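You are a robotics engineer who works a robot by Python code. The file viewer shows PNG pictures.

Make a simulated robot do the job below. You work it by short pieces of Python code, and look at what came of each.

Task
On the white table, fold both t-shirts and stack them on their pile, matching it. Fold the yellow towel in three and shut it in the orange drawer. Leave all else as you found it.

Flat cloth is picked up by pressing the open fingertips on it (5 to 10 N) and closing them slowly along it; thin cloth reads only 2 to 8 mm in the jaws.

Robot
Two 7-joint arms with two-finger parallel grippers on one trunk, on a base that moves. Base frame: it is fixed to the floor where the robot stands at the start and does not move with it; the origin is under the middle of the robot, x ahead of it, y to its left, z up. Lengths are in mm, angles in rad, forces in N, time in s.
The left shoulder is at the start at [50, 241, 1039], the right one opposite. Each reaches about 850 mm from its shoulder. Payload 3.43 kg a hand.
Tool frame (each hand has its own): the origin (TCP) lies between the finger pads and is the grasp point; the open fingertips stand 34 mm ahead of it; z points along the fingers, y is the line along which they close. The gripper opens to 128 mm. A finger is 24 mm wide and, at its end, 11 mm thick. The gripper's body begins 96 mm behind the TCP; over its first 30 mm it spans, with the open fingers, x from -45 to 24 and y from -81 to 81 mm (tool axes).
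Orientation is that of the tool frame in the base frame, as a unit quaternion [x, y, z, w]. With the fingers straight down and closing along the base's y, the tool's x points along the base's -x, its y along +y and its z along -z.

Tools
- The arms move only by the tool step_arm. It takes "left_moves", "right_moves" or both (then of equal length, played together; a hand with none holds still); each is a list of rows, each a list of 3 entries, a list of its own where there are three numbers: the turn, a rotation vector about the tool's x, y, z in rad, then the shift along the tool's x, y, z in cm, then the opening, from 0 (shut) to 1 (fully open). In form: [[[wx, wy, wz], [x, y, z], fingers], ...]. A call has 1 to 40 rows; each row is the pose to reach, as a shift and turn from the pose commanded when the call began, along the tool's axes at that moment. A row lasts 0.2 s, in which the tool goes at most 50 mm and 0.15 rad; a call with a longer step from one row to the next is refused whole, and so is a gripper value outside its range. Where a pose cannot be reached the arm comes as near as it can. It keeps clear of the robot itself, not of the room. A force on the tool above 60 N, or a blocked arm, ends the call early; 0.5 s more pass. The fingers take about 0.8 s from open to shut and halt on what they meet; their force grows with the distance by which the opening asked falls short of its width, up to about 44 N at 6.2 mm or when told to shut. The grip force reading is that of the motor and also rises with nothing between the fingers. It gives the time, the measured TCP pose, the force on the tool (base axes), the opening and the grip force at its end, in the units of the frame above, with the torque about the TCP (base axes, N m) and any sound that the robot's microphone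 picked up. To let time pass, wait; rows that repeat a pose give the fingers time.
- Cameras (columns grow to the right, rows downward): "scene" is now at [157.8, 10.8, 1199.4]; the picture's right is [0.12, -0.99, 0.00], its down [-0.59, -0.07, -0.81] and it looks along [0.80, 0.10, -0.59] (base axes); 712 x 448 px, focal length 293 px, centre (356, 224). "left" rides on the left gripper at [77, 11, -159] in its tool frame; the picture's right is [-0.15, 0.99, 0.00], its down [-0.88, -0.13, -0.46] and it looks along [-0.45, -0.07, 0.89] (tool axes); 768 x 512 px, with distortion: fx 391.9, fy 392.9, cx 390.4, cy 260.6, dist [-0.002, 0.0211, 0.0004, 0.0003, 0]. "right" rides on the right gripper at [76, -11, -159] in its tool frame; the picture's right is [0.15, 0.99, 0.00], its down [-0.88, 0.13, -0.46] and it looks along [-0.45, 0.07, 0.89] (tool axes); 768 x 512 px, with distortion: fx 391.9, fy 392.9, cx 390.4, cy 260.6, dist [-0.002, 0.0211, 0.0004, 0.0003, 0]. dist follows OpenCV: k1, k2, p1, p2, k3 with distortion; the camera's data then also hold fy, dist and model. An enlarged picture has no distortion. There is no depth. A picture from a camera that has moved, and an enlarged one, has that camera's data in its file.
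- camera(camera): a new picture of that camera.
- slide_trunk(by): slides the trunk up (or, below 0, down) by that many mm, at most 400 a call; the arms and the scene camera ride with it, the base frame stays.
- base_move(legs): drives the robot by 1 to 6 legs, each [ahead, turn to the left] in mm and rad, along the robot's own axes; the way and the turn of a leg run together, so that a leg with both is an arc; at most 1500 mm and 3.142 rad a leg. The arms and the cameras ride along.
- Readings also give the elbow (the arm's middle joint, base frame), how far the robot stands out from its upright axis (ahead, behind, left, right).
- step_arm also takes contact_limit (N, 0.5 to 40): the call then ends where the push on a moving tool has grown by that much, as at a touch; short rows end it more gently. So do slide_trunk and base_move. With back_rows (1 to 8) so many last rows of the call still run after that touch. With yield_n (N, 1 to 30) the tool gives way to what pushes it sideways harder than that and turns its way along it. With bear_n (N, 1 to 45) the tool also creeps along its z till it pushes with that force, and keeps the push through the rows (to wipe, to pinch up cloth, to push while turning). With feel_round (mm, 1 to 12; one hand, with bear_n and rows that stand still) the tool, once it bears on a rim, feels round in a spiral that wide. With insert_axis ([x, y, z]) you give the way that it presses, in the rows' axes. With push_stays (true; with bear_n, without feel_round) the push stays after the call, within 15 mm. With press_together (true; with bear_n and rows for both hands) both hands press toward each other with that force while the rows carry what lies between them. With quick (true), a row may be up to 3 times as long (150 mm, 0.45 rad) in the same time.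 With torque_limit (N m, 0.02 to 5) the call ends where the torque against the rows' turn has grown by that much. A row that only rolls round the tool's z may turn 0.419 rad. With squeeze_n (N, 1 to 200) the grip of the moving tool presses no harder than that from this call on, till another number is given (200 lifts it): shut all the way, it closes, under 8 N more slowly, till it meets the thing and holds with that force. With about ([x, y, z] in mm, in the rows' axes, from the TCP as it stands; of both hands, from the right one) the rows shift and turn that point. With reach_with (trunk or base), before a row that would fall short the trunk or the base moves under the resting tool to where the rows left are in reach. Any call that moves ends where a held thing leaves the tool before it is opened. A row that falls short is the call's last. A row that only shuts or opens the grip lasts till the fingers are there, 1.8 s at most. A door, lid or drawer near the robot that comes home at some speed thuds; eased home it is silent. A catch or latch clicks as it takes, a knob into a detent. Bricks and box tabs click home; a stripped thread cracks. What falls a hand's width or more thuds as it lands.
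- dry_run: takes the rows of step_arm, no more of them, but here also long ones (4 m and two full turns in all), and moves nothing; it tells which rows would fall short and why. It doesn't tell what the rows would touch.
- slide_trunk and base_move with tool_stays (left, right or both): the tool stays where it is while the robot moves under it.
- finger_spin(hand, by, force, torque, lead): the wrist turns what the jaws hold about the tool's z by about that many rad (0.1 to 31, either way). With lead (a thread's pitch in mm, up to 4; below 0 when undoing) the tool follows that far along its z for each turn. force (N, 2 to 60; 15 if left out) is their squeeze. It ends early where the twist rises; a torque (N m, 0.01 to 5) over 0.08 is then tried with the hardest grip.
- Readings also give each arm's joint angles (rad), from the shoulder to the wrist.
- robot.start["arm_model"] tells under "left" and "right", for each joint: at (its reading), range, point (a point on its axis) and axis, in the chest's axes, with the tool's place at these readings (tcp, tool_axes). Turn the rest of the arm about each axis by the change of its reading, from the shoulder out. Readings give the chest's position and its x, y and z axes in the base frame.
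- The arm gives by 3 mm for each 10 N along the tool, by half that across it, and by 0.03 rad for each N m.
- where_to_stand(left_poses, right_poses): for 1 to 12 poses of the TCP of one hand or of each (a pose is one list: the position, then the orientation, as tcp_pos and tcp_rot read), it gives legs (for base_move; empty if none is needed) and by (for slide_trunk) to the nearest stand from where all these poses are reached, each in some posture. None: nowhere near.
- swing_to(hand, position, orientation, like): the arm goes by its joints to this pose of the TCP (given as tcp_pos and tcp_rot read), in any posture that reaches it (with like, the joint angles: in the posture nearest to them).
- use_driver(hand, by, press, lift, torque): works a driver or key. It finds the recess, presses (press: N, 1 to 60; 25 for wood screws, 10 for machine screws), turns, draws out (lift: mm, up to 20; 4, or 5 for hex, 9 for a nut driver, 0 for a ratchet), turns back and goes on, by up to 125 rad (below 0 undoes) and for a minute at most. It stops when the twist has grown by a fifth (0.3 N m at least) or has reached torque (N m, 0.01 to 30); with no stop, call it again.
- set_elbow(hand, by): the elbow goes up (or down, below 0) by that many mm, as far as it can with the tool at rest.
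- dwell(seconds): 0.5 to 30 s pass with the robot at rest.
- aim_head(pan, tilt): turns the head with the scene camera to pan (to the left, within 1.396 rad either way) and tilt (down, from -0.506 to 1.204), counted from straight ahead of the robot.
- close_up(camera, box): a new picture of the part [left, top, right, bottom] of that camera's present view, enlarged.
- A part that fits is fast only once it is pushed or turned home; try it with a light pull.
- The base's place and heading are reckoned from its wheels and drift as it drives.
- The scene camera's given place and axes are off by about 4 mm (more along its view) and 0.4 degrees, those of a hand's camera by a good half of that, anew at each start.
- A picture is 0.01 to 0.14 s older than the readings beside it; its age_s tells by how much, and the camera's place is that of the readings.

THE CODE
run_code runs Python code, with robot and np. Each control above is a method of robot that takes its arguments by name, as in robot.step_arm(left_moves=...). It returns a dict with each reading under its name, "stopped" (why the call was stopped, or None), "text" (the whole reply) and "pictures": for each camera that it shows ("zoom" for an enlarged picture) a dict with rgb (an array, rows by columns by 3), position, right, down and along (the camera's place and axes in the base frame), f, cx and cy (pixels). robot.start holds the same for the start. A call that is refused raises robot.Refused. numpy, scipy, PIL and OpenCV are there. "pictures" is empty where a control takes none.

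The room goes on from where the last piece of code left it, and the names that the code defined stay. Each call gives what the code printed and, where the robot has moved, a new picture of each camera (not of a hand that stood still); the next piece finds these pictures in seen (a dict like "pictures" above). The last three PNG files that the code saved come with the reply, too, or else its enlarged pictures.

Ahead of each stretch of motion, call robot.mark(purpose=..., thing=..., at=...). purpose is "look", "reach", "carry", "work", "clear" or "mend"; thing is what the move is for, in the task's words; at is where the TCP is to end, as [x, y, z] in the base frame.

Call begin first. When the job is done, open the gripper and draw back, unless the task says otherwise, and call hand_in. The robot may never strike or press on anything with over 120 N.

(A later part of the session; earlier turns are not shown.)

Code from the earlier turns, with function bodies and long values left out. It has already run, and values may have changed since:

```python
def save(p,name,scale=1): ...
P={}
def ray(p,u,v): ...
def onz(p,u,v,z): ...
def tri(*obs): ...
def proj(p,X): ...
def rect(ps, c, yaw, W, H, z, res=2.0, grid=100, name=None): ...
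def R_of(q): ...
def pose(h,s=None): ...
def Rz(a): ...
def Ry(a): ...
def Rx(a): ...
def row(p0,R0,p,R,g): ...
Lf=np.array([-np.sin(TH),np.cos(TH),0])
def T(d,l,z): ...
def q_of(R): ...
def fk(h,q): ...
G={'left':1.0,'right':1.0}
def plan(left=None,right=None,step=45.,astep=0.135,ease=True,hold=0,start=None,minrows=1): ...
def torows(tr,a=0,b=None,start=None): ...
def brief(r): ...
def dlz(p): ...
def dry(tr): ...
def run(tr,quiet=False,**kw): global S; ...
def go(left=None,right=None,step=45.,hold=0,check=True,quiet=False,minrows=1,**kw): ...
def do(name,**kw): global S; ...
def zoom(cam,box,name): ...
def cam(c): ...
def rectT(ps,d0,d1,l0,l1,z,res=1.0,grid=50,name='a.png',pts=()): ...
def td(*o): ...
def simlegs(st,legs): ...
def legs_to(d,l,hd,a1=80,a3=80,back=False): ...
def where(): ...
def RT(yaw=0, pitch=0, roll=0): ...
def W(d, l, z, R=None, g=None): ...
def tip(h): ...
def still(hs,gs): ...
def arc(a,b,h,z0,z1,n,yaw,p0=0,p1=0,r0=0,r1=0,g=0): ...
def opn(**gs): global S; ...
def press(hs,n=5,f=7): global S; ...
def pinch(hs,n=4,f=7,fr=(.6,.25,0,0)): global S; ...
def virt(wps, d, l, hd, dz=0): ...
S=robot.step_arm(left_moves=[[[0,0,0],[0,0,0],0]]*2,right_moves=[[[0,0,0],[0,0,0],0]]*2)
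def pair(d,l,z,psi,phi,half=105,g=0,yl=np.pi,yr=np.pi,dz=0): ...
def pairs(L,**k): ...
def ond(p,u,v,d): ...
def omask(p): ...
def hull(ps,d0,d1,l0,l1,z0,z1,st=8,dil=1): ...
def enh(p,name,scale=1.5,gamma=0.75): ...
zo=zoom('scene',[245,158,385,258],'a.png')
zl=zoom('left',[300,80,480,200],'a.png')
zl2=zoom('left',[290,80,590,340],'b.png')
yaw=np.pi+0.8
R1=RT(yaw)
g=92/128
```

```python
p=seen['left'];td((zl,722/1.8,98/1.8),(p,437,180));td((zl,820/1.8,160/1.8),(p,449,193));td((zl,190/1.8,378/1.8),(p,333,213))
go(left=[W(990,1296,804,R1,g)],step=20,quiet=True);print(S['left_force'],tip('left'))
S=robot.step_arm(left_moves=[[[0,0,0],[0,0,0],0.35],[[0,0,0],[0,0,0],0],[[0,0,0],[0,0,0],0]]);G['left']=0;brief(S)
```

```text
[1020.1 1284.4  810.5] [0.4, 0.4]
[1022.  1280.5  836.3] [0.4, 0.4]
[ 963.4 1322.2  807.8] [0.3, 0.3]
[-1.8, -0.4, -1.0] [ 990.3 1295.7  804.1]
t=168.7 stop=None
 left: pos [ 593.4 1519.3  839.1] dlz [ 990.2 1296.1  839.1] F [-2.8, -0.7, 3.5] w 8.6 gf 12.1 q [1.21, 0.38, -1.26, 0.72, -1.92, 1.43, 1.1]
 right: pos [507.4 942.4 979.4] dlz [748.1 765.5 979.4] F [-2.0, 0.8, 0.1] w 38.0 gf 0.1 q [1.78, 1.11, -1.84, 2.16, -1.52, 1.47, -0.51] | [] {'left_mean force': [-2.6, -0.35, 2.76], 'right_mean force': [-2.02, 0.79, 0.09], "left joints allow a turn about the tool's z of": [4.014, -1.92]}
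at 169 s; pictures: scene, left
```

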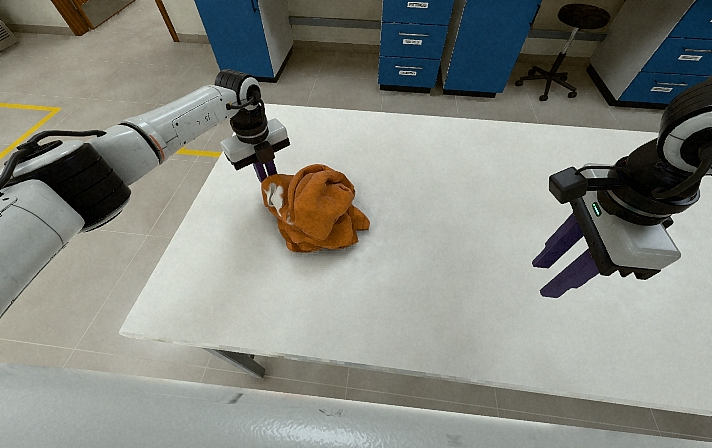

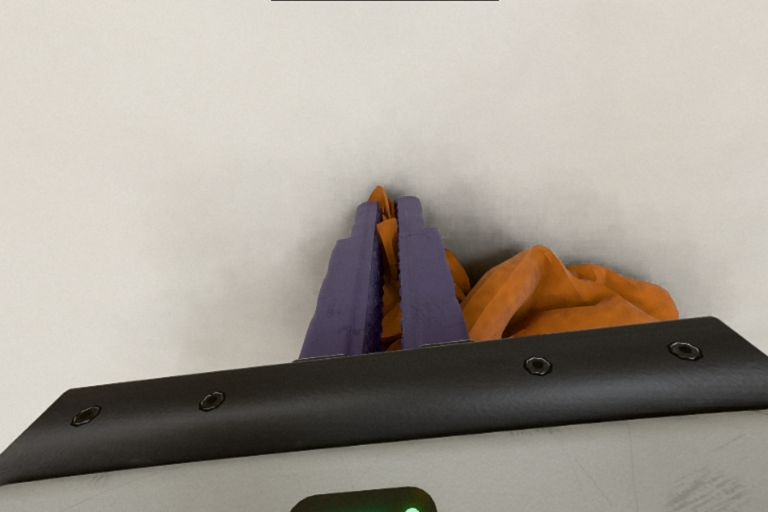

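```python
wl=[W(985,1285,880,RT(1.27*np.pi),0),W(930,1220,1100,RT(1.4*np.pi,0.1),0),W(860,1130,1300,RT(1.5*np.pi,0.3),0),W(850,1100,1420,RT(1.55*np.pi,0.45,-0.1),0)]
t=dry(plan(left=wl));print(t)
if 'every' in t:
    robot.mark(purpose='work',thing='orange t-shirt',at=wl[-1][0].tolist())
    go(left=wl,step=40)
    do('aim_head',pan=0.1,tilt=0.45)
```

```text
every row is in reach
t=173.9 stop=None
 left: pos [ 498.1 1289.5 1449.4] dlz [ 835.1 1101.6 1449.4] F [-2.2, -1.2, -2.3] w 8.2 gf 10.2 q [2.55, 0.23, -1.61, 1.01, -1.09, 1.83, 2.62]
 right: pos [507.6 942.5 979.3] dlz [748.3 765.5 979.3] F [-1.3, 0.8, 0.3] w 38.0 gf 0.0 q [1.78, 1.11, -1.83, 2.16, -1.52, 1.47, -0.51] | [] {"left joints allow a turn about the tool's z of": [5.585, -0.349]}
t=175.4 stop=None
 left: pos [ 498.2 1289.8 1449. ] dlz [ 835.2 1101.9 1449. ] F [-2.2, -1.1, -2.3] w 8.2 gf 10.5 q [2.55, 0.23, -1.61, 1.02, -1.09, 1.83, 2.62]
 right: pos [507.6 942.5 979.3] dlz [748.3 765.5 979.3] F [-1.3, 0.8, 0.3] w 38.0 gf 0.0 q [1.78, 1.11, -1.83, 2.16, -1.52, 1.47, -0.51] | [] {}
 base [83.7, 1090.0, 0.298] chest [82.5, 1087.9, 1223.3] out [490.0, 280.0, 360.0, 580.0] head [0.101, 0.449]
at 175 s; pictures: scene, left
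```

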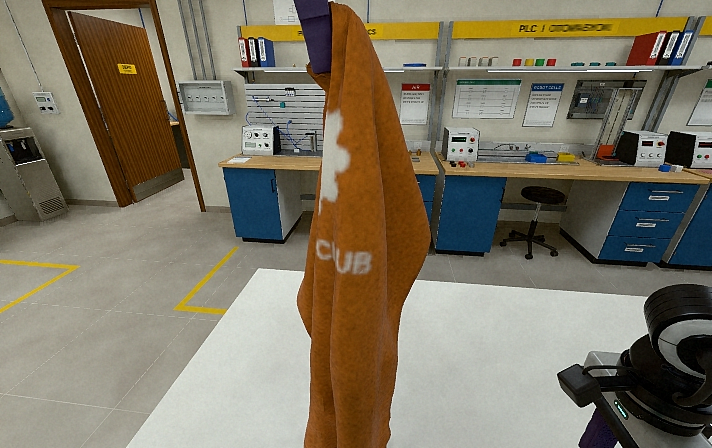

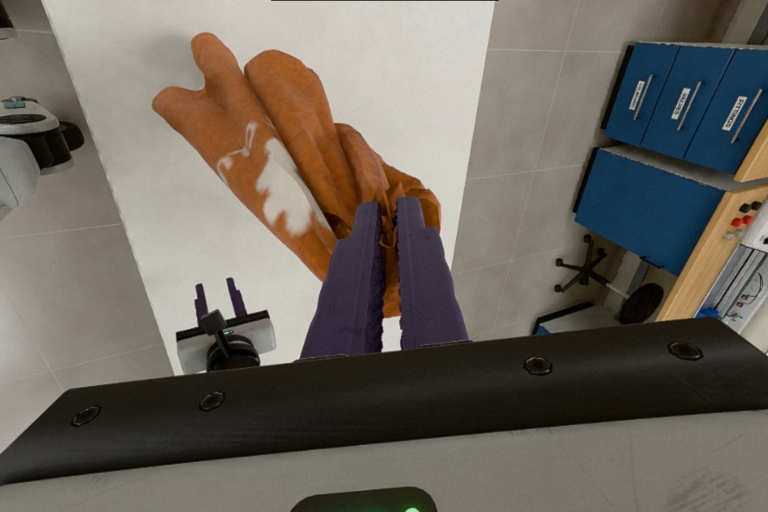

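```python
P['s12']=seen['scene'];P['l12']=seen['left']
za=zoom('scene',[260,0,480,160],'a.png');enh(za,'a.png',1.6)
zb=zoom('scene',[240,140,500,380],'b.png');enh(zb,'b.png',1.6)
zc=zoom('left',[140,20,470,300],'c.png');enh(zc,'c.png',1.6)
```

```text
at 178 s; pictures: a.png, b.png, c.png
```

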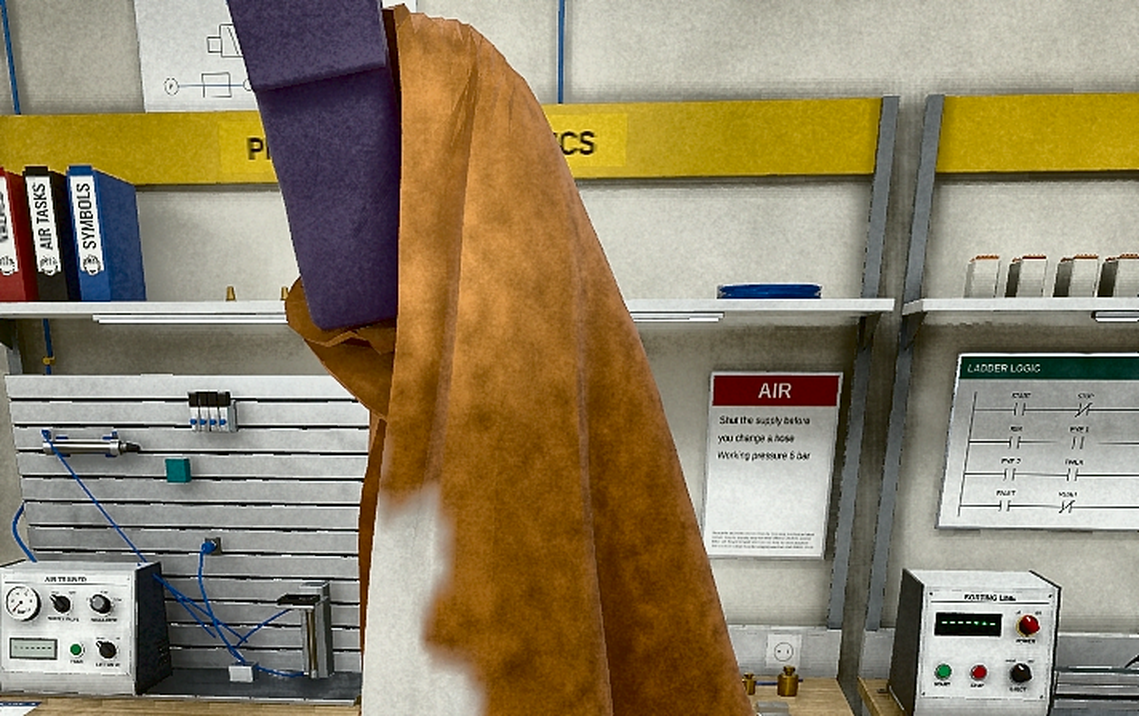

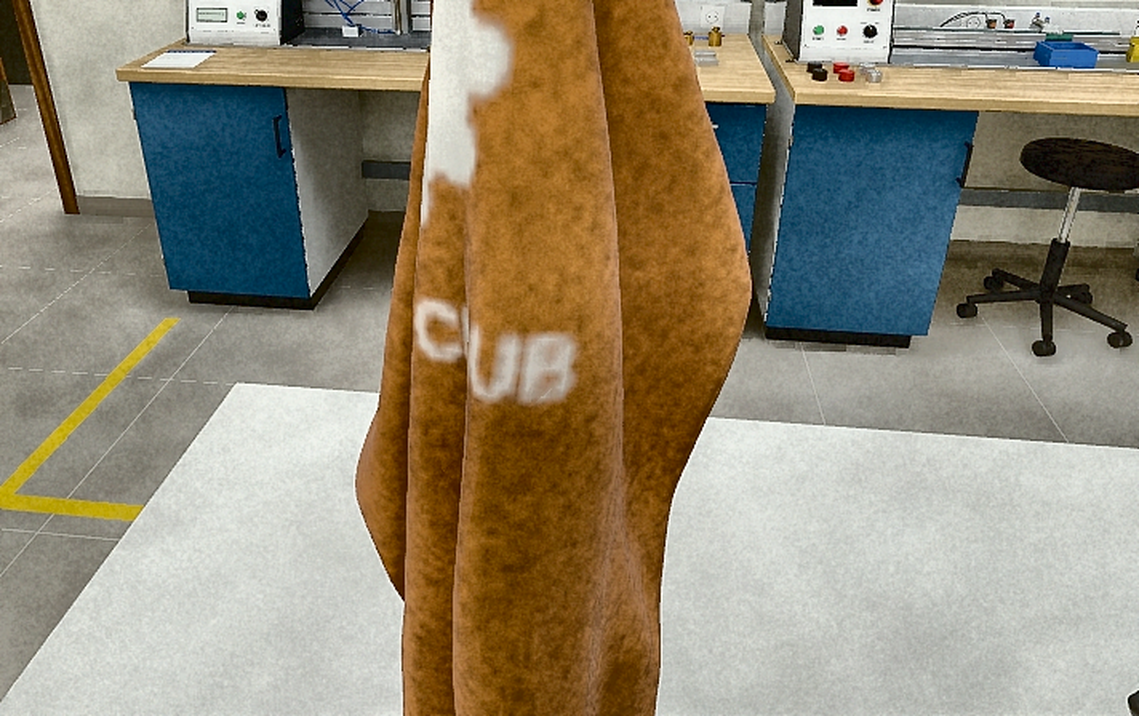

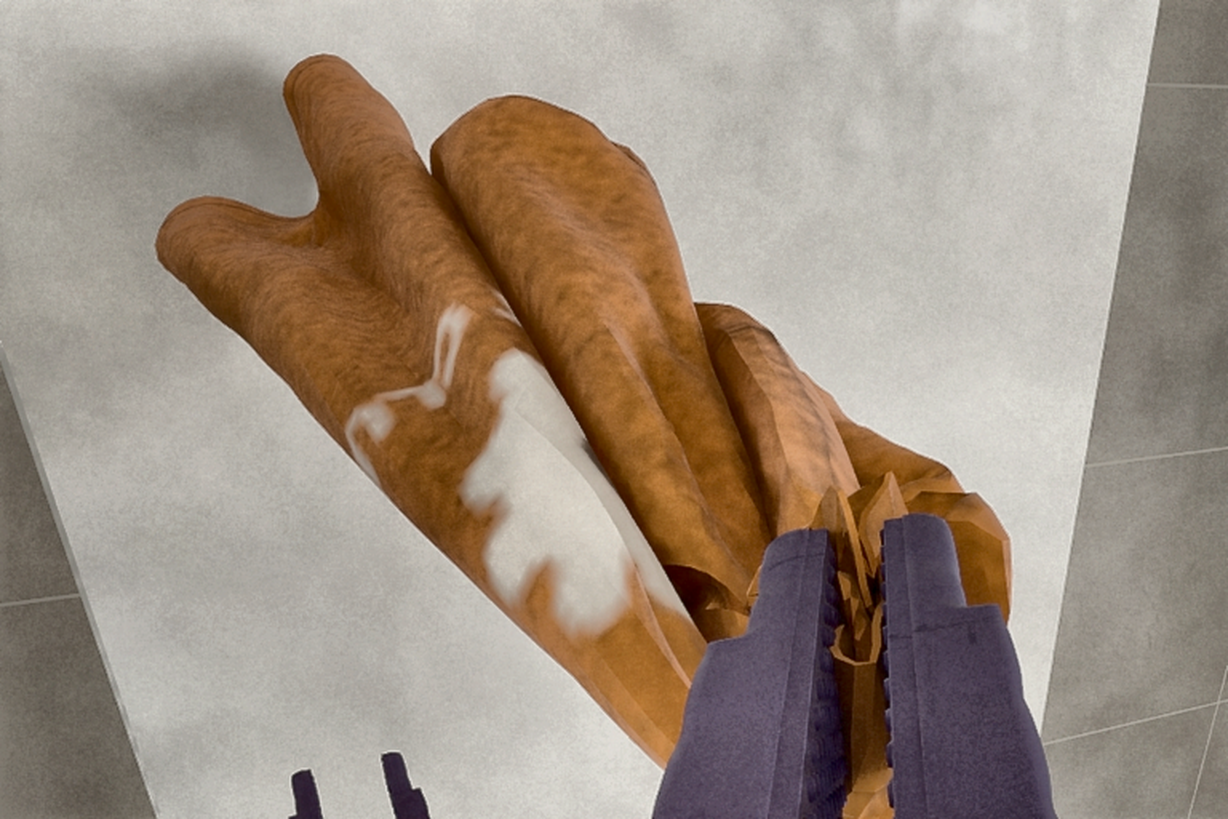

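```python
wr=[W(820,790,1120,RT(-np.pi/2,0,0.7),.45),W(880,860,1290,RT(-np.pi/2,0,1.45),.45)]
t=dry(plan(right=wr));print(t)
if 'every' in t:
    robot.mark(purpose='reach',thing='orange t-shirt',at=wr[-1][0].tolist())
    go(right=wr)
    P['r13']=cam('right');P['s13']=cam('scene');P['l13']=cam('left')
    zr=zoom('right',[230,0,550,350],'a.png');enh(zr,'a.png',1.8)
```

```text
every row is in reach
t=180.8 stop=None
 left: pos [ 498.2 1289.8 1449. ] dlz [ 835.2 1101.9 1449. ] F [-2.2, 1.6, -1.7] w 8.2 gf 10.5 q [2.55, 0.23, -1.61, 1.01, -1.09, 1.83, 2.62]
 right: pos [ 617.7 1037.5 1294.6] dlz [ 880.4  826.4 1294.6] F [-3.7, 0.1, -2.5] w 58.2 gf 0.0 q [1.68, 1.08, -1.4, 1.38, -0.21, 1.31, -1.25] | [] {"right joints allow a turn about the tool's z of": [4.712, -1.92]}
at 181 s; pictures: scene, right, a.png
```

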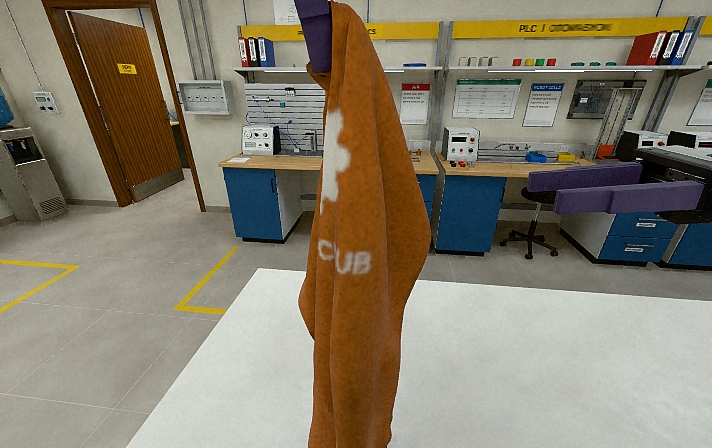

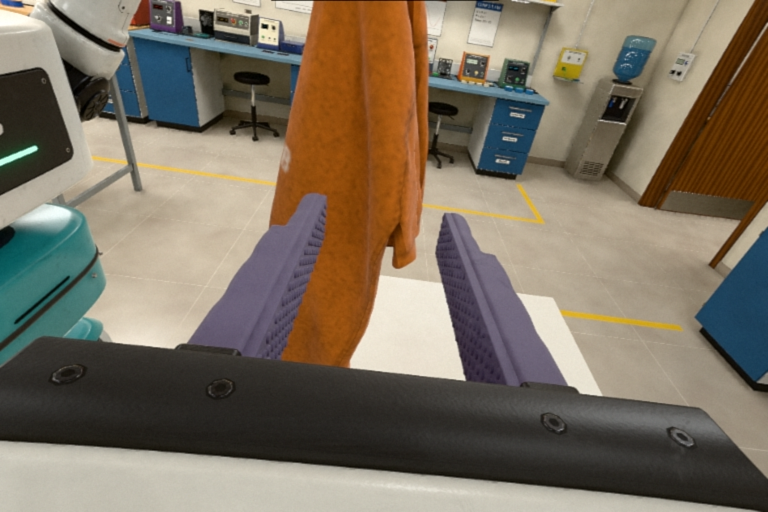

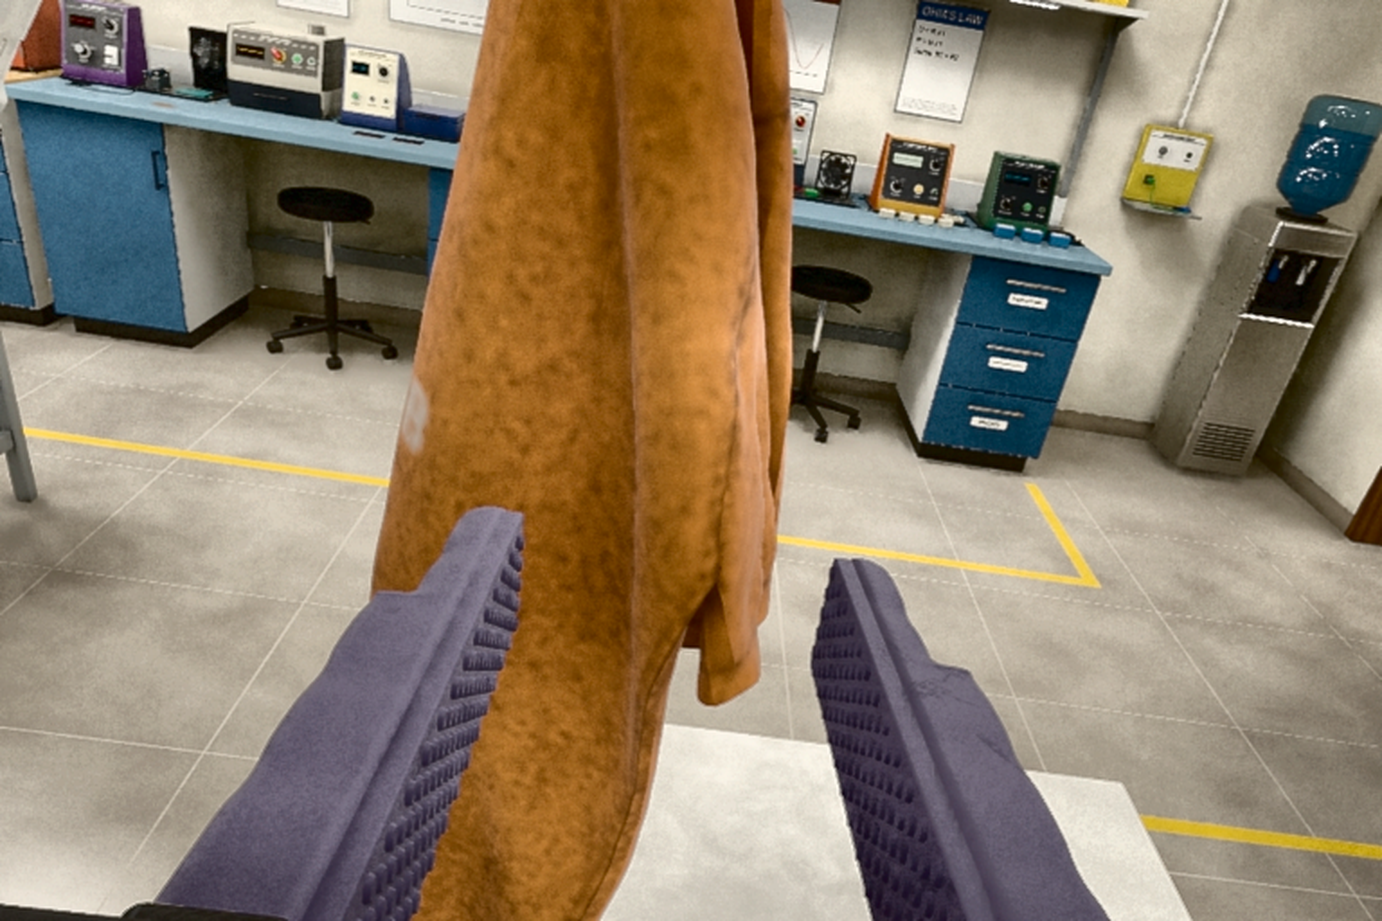

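```python
wl=[W(850,1100,1420,RT(1.2*np.pi,0.45,-0.1),0),W(850,1100,1420,RT(0.82*np.pi,0.45,-0.1),0)]
robot.mark(purpose='work',thing='orange t-shirt',at=wl[-1][0].tolist())
go(left=wl,hold=3)
P['r14']=cam('right');P['s14']=cam('scene');P['l14']=cam('left')
zr=zoom('right',[230,0,550,350],'a.png');enh(zr,'a.png',1.6)
zs=zoom('scene',[220,20,500,380],'b.png');enh(zs,'b.png',2)
```

```text
t=185.0 stop=None
 left: pos [ 497.5 1290.2 1450.6] dlz [ 834.7 1102.5 1450.6] F [-2.1, -2.1, -1.3] w 7.8 gf 8.3 q [2.51, 0.23, -1.52, 1.01, -1.17, 1.87, 0.35]
 right: pos [ 617.7 1037.1 1294. ] dlz [ 880.3  826.  1294. ] F [-3.9, 1.0, -2.3] w 58.2 gf 0.0 q [1.68, 1.09, -1.4, 1.38, -0.21, 1.3, -1.25] | [] {'left_mean force': [-2.27, -1.99, -1.35], 'right_mean force': [-3.89, 1.02, -2.28], "left joints allow a turn about the tool's z of": [3.316, -2.793]}
at 187 s; pictures: scene, left, a.png, b.png
```

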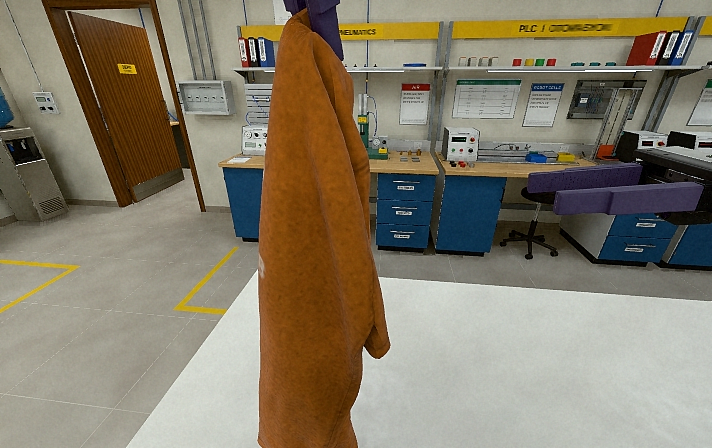

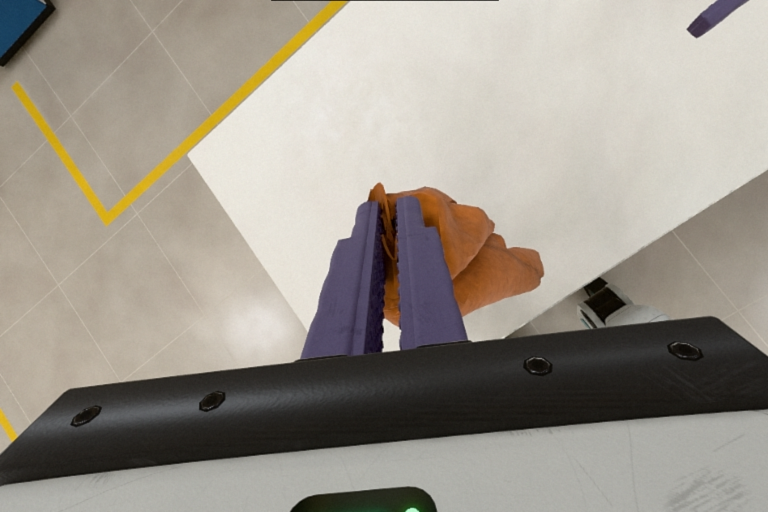

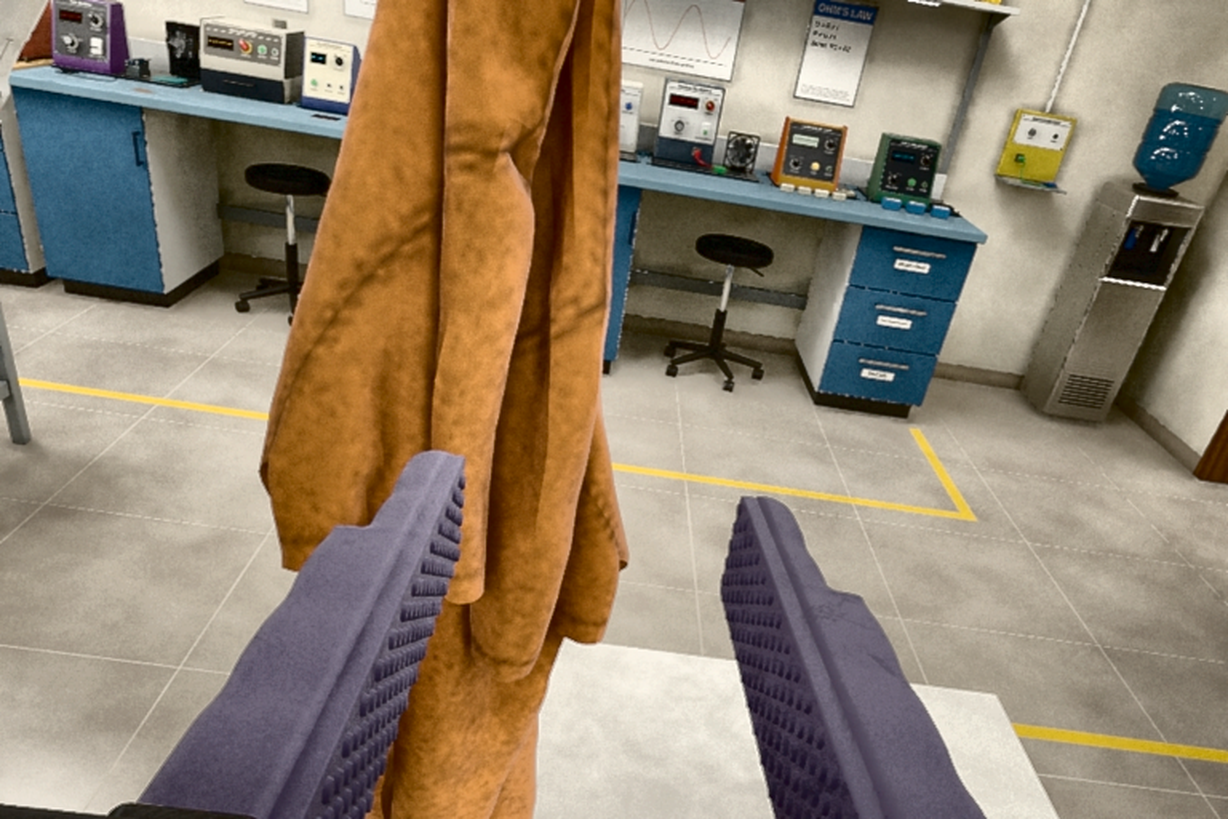

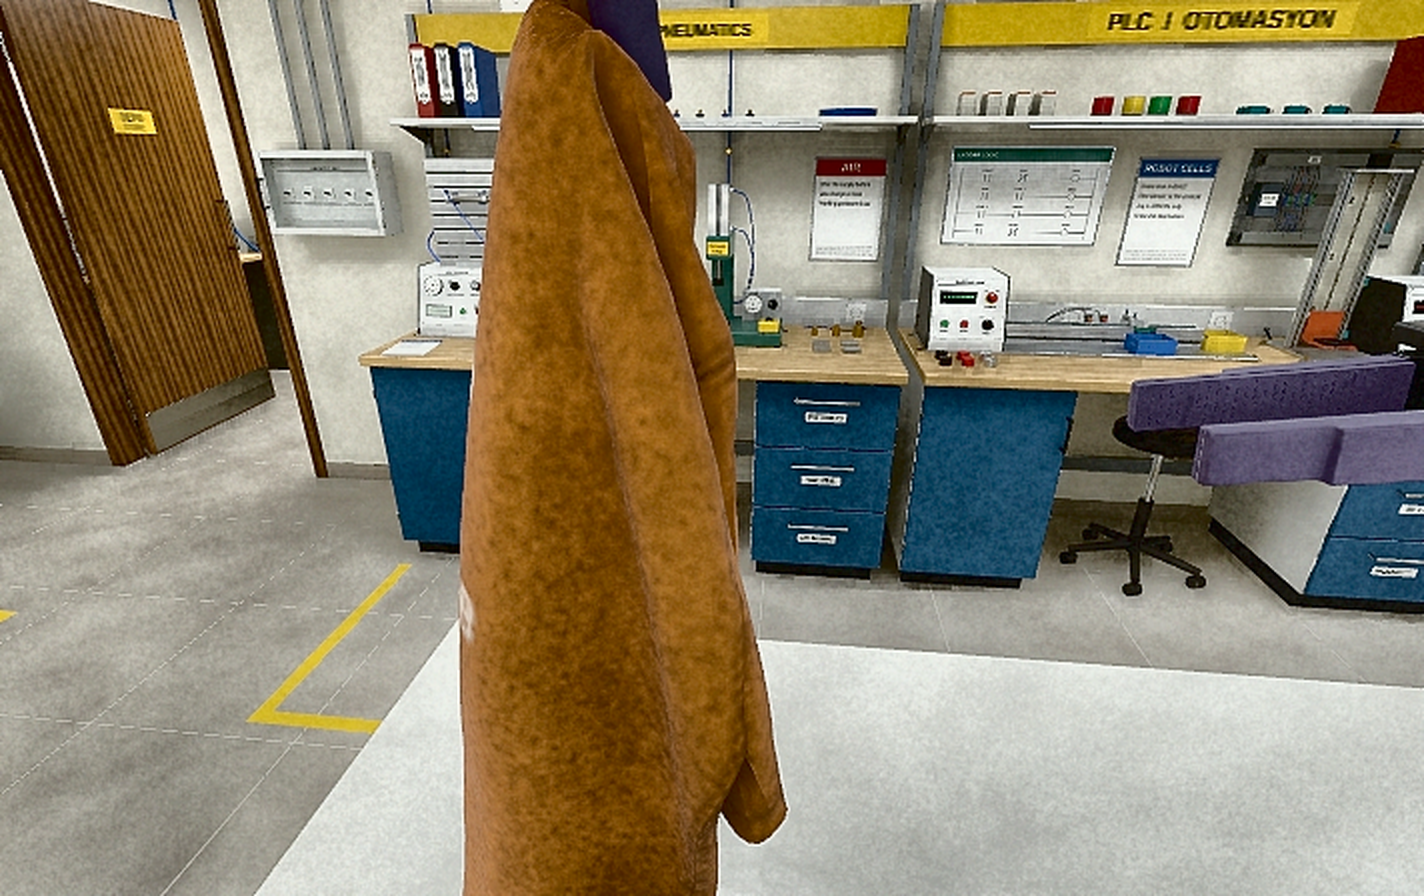

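```python
td((zr,505/1.6,160/1.6),(zs,735/2,365/2))
def onl(p,u,v,l):
    o,r=ray(p,u,v); return dlz(o+r*(l-o@Lf)/(r@Lf))
print([onl(zr,605/1.6,305/1.6,l) for l in (1100,1130,1160)])
wl=[W(850,1100,1420,RT(0.5*np.pi,0.45,-0.1),0)]
go(left=wl,hold=4)
P['r15']=cam('right');P['s15']=cam('scene');P['l15']=cam('left')
zr=zoom('right',[230,0,550,300],'a.png');enh(zr,'a.png',1.6)
zs=zoom('scene',[220,20,500,380],'b.png');enh(zs,'b.png',2)
```

```text
[ 828.3 1056.4 1327.6] [2.5, 2.5]
[array([ 873.7, 1100. , 1270.2]), array([ 874. , 1130. , 1261.6]), array([ 874.3, 1160. , 1253. ])]
t=189.8 stop=None
 left: pos [ 497.8 1291.3 1450.4] dlz [ 835.3 1103.4 1450.4] F [-0.5, -0.5, -2.4] w 7.6 gf 8.1 q [2.5, 0.22, -1.5, 1.01, -1.19, 1.89, -0.66]
 right: pos [ 617.6 1037.1 1294.1] dlz [ 880.2  826.  1294.1] F [-3.7, 1.0, -2.3] w 58.2 gf 0.1 q [1.68, 1.09, -1.4, 1.38, -0.21, 1.3, -1.25] | [] {'left_mean force': [-0.86, -0.28, -2.49], 'right_mean force': [-3.66, 1.04, -2.34], "left joints allow a turn about the tool's z of": [2.269, -3.84]}
at 192 s; pictures: scene, left, a.png, b.png
```

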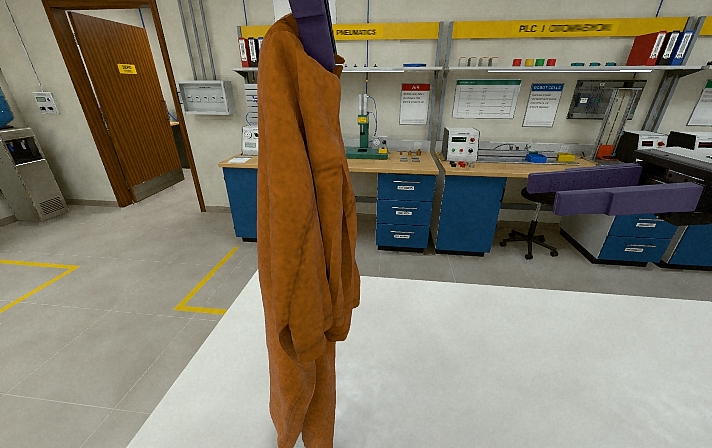

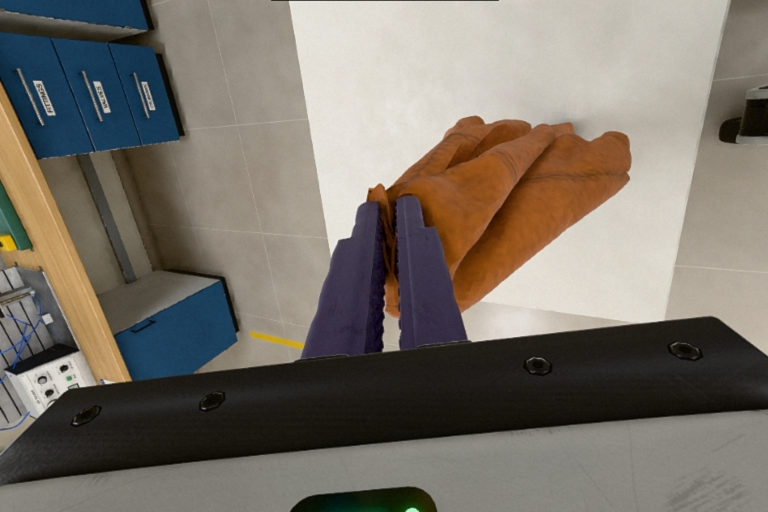

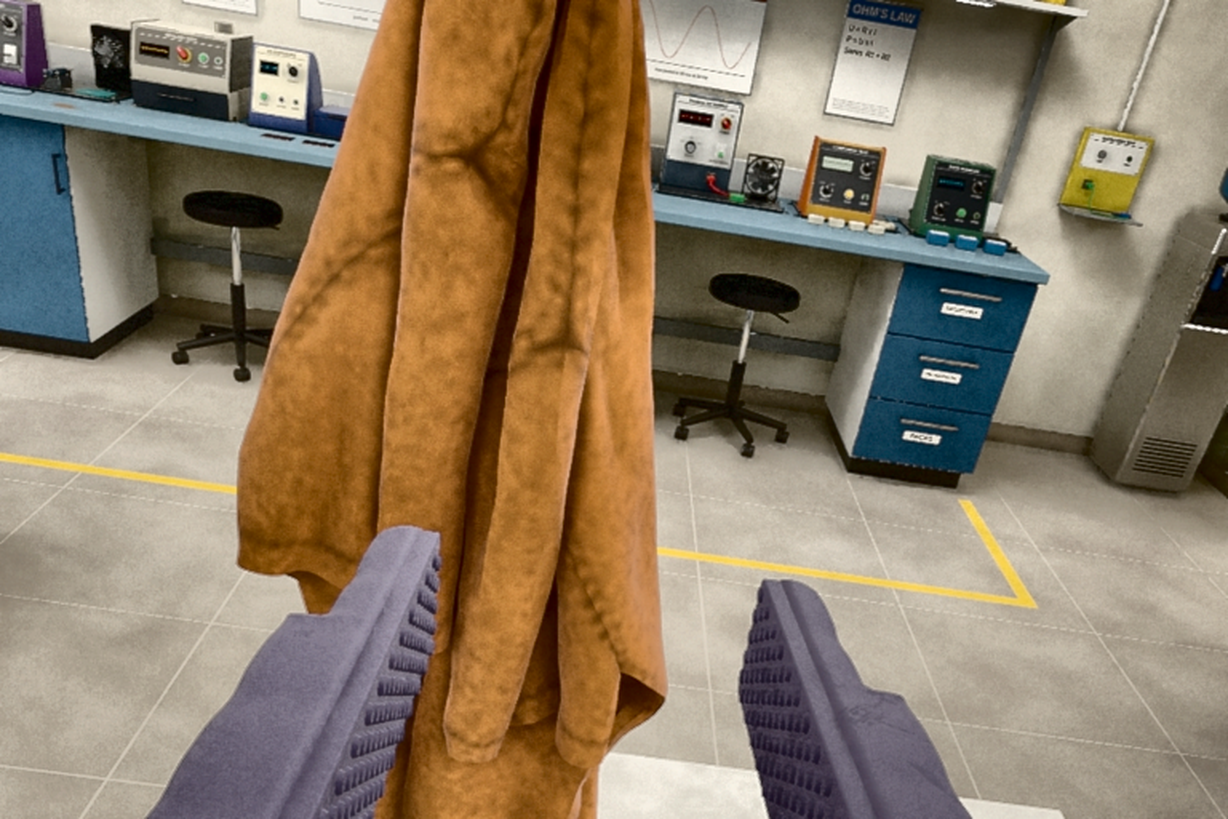

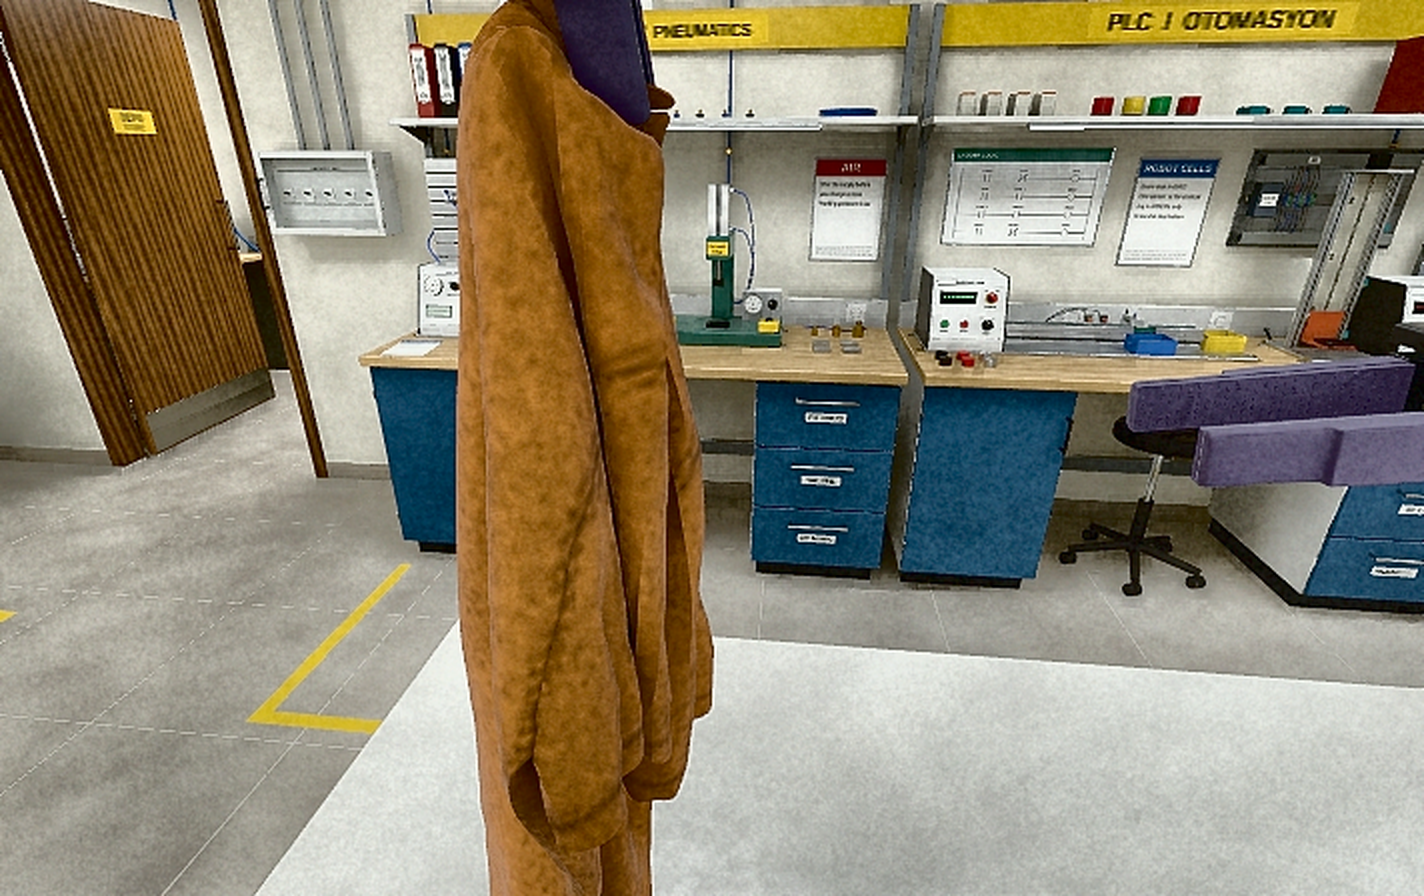

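```python
zs2=zoom('scene',[320,150,380,260],'a.png');enh(zs2,'a.png',1.6)
zl=zoom('left',[420,100,580,200],'b.png');enh(zl,'b.png',1.6)
X=td((zr,577/1.6,345/1.6),(zs,700/2,458/2))
print(td((zr,472/1.6,158/1.6),(zs,665/2,352/2)))
for u in (515,555,595): print(onl(zr,u/1.6,350/1.6,dlz(X)[1]))
print(proj(zl,X)*1.6,proj(zs2,X)*1.6)
```

```text
[ 862.  1075.1 1275.8] [4.0, 4.0]
[ 820.2 1082.9 1333. ] [0.9, 0.9]
[ 489.  1267.4 1333. ]
[ 841.2 1075.1 1274.6]
[ 855.6 1075.1 1276.7]
[ 870.  1075.1 1278.9]
[251.7 329.3] [598.6 330.2]
at 192 s; pictures: a.png, b.png
```

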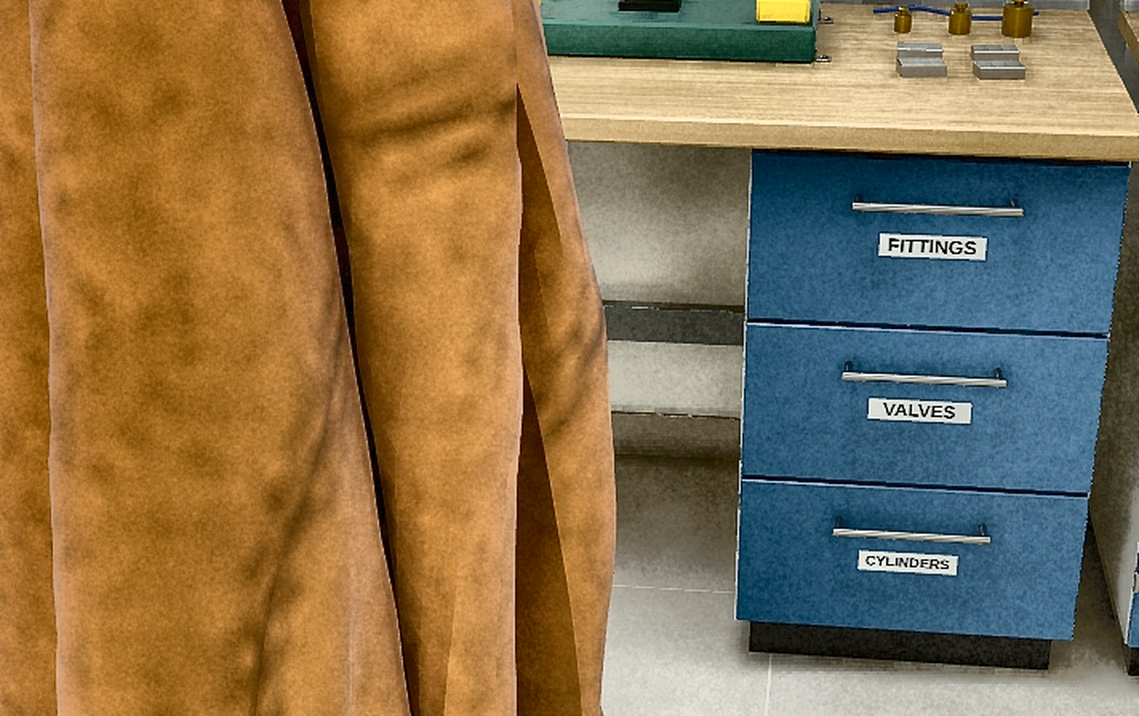

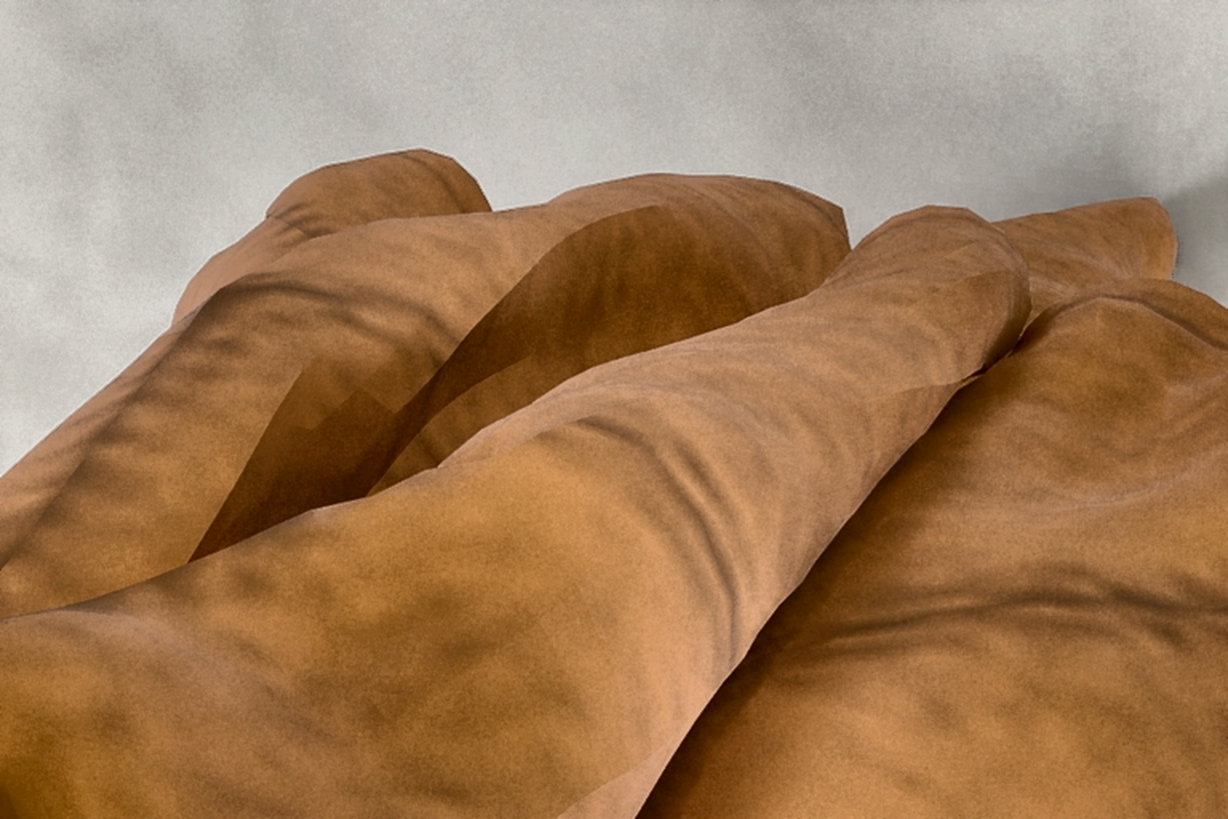

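```python
Rg=RT(-np.pi/2,0,np.pi/2+0.6);g=41/128
zt=dlz(Rg[:,2]);tg=np.array([860,1100,1286.])
wr=[W(868,950,1235,RT(-np.pi/2,0,1.9),g),W(*(tg-55*zt),Rg,g)]
print(dry(plan(right=wr+[W(*tg,Rg,g)])))
robot.mark(purpose='reach',thing='orange t-shirt',at=W(*tg,Rg,g)[0].tolist())
go(right=wr,step=35)
p=cam('right');zr=zoom('right',[260,80,520,300],'a.png');enh(zr,'a.png',1.4);print(proj(zr,T(864,1075,1277))*1.4)
```

```text
every row is in reach
t=194.1 stop=None
 left: pos [ 497.9 1291.4 1450.2] dlz [ 835.4 1103.5 1450.2] F [-2.5, -1.3, -2.1] w 7.6 gf 7.8 q [2.5, 0.22, -1.5, 1.0, -1.19, 1.89, -0.66]
 right: pos [ 543.5 1224.5 1236.5] dlz [ 860.7 1026.6 1236.5] F [-5.1, 0.4, -2.6] w 41.2 gf 0.1 q [1.03, 0.67, -1.2, 1.64, 0.4, 0.84, -2.16] | [] {"right joints allow a turn about the tool's z of": [5.585, -1.92]}
[562.2 389.1]
at 194 s; pictures: scene, right, a.png
```

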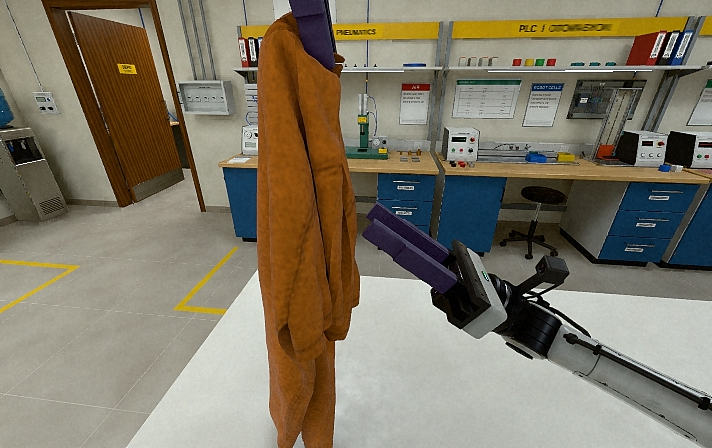

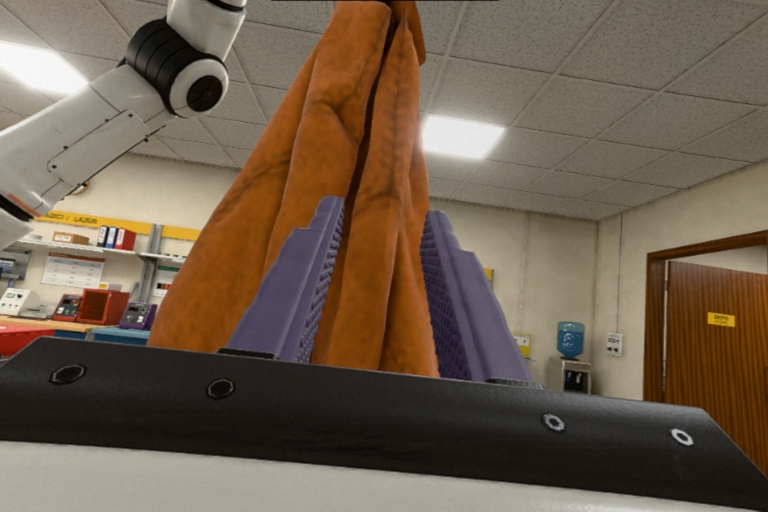

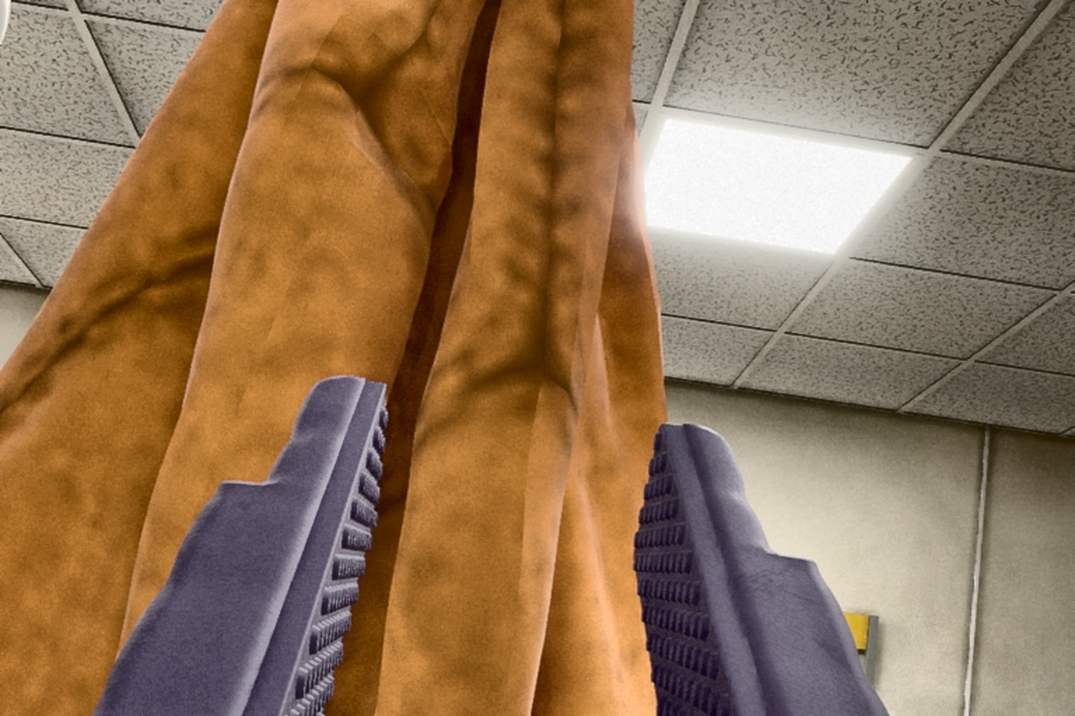

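```python
go(right=[W(859,1102,1288,Rg,g)],step=18,quiet=True)
P['r16']=cam('right');save(P['r16'],'a.png')
S=robot.step_arm(right_moves=[[[0,0,0],[0,0,0],0]]*2);G['right']=0;brief(S)
zs=zoom('scene',[260,130,440,280],'b.png');enh(zs,'b.png',1.5)
```

```text
t=197.1 stop=None
 left: pos [ 497.8 1291.5 1450.3] dlz [ 835.3 1103.6 1450.3] F [-1.4, -0.1, -3.0] w 7.6 gf 7.4 q [2.5, 0.22, -1.5, 1.0, -1.19, 1.89, -0.66]
 right: pos [ 528.5 1269.8 1269. ] dlz [ 858.8 1074.3 1269. ] F [-6.1, 1.4, -3.9] w 4.0 gf 43.9 q [1.09, 0.56, -1.18, 1.65, 0.4, 0.7, -2.15] | [] {'left_mean force': [-1.48, -0.12, -2.93], 'right_mean force': [-6.14, 1.37, -3.85], "right joints allow a turn about the tool's z of": [5.585, -1.92]}
at 197 s; pictures: scene, right, a.png, b.png
```

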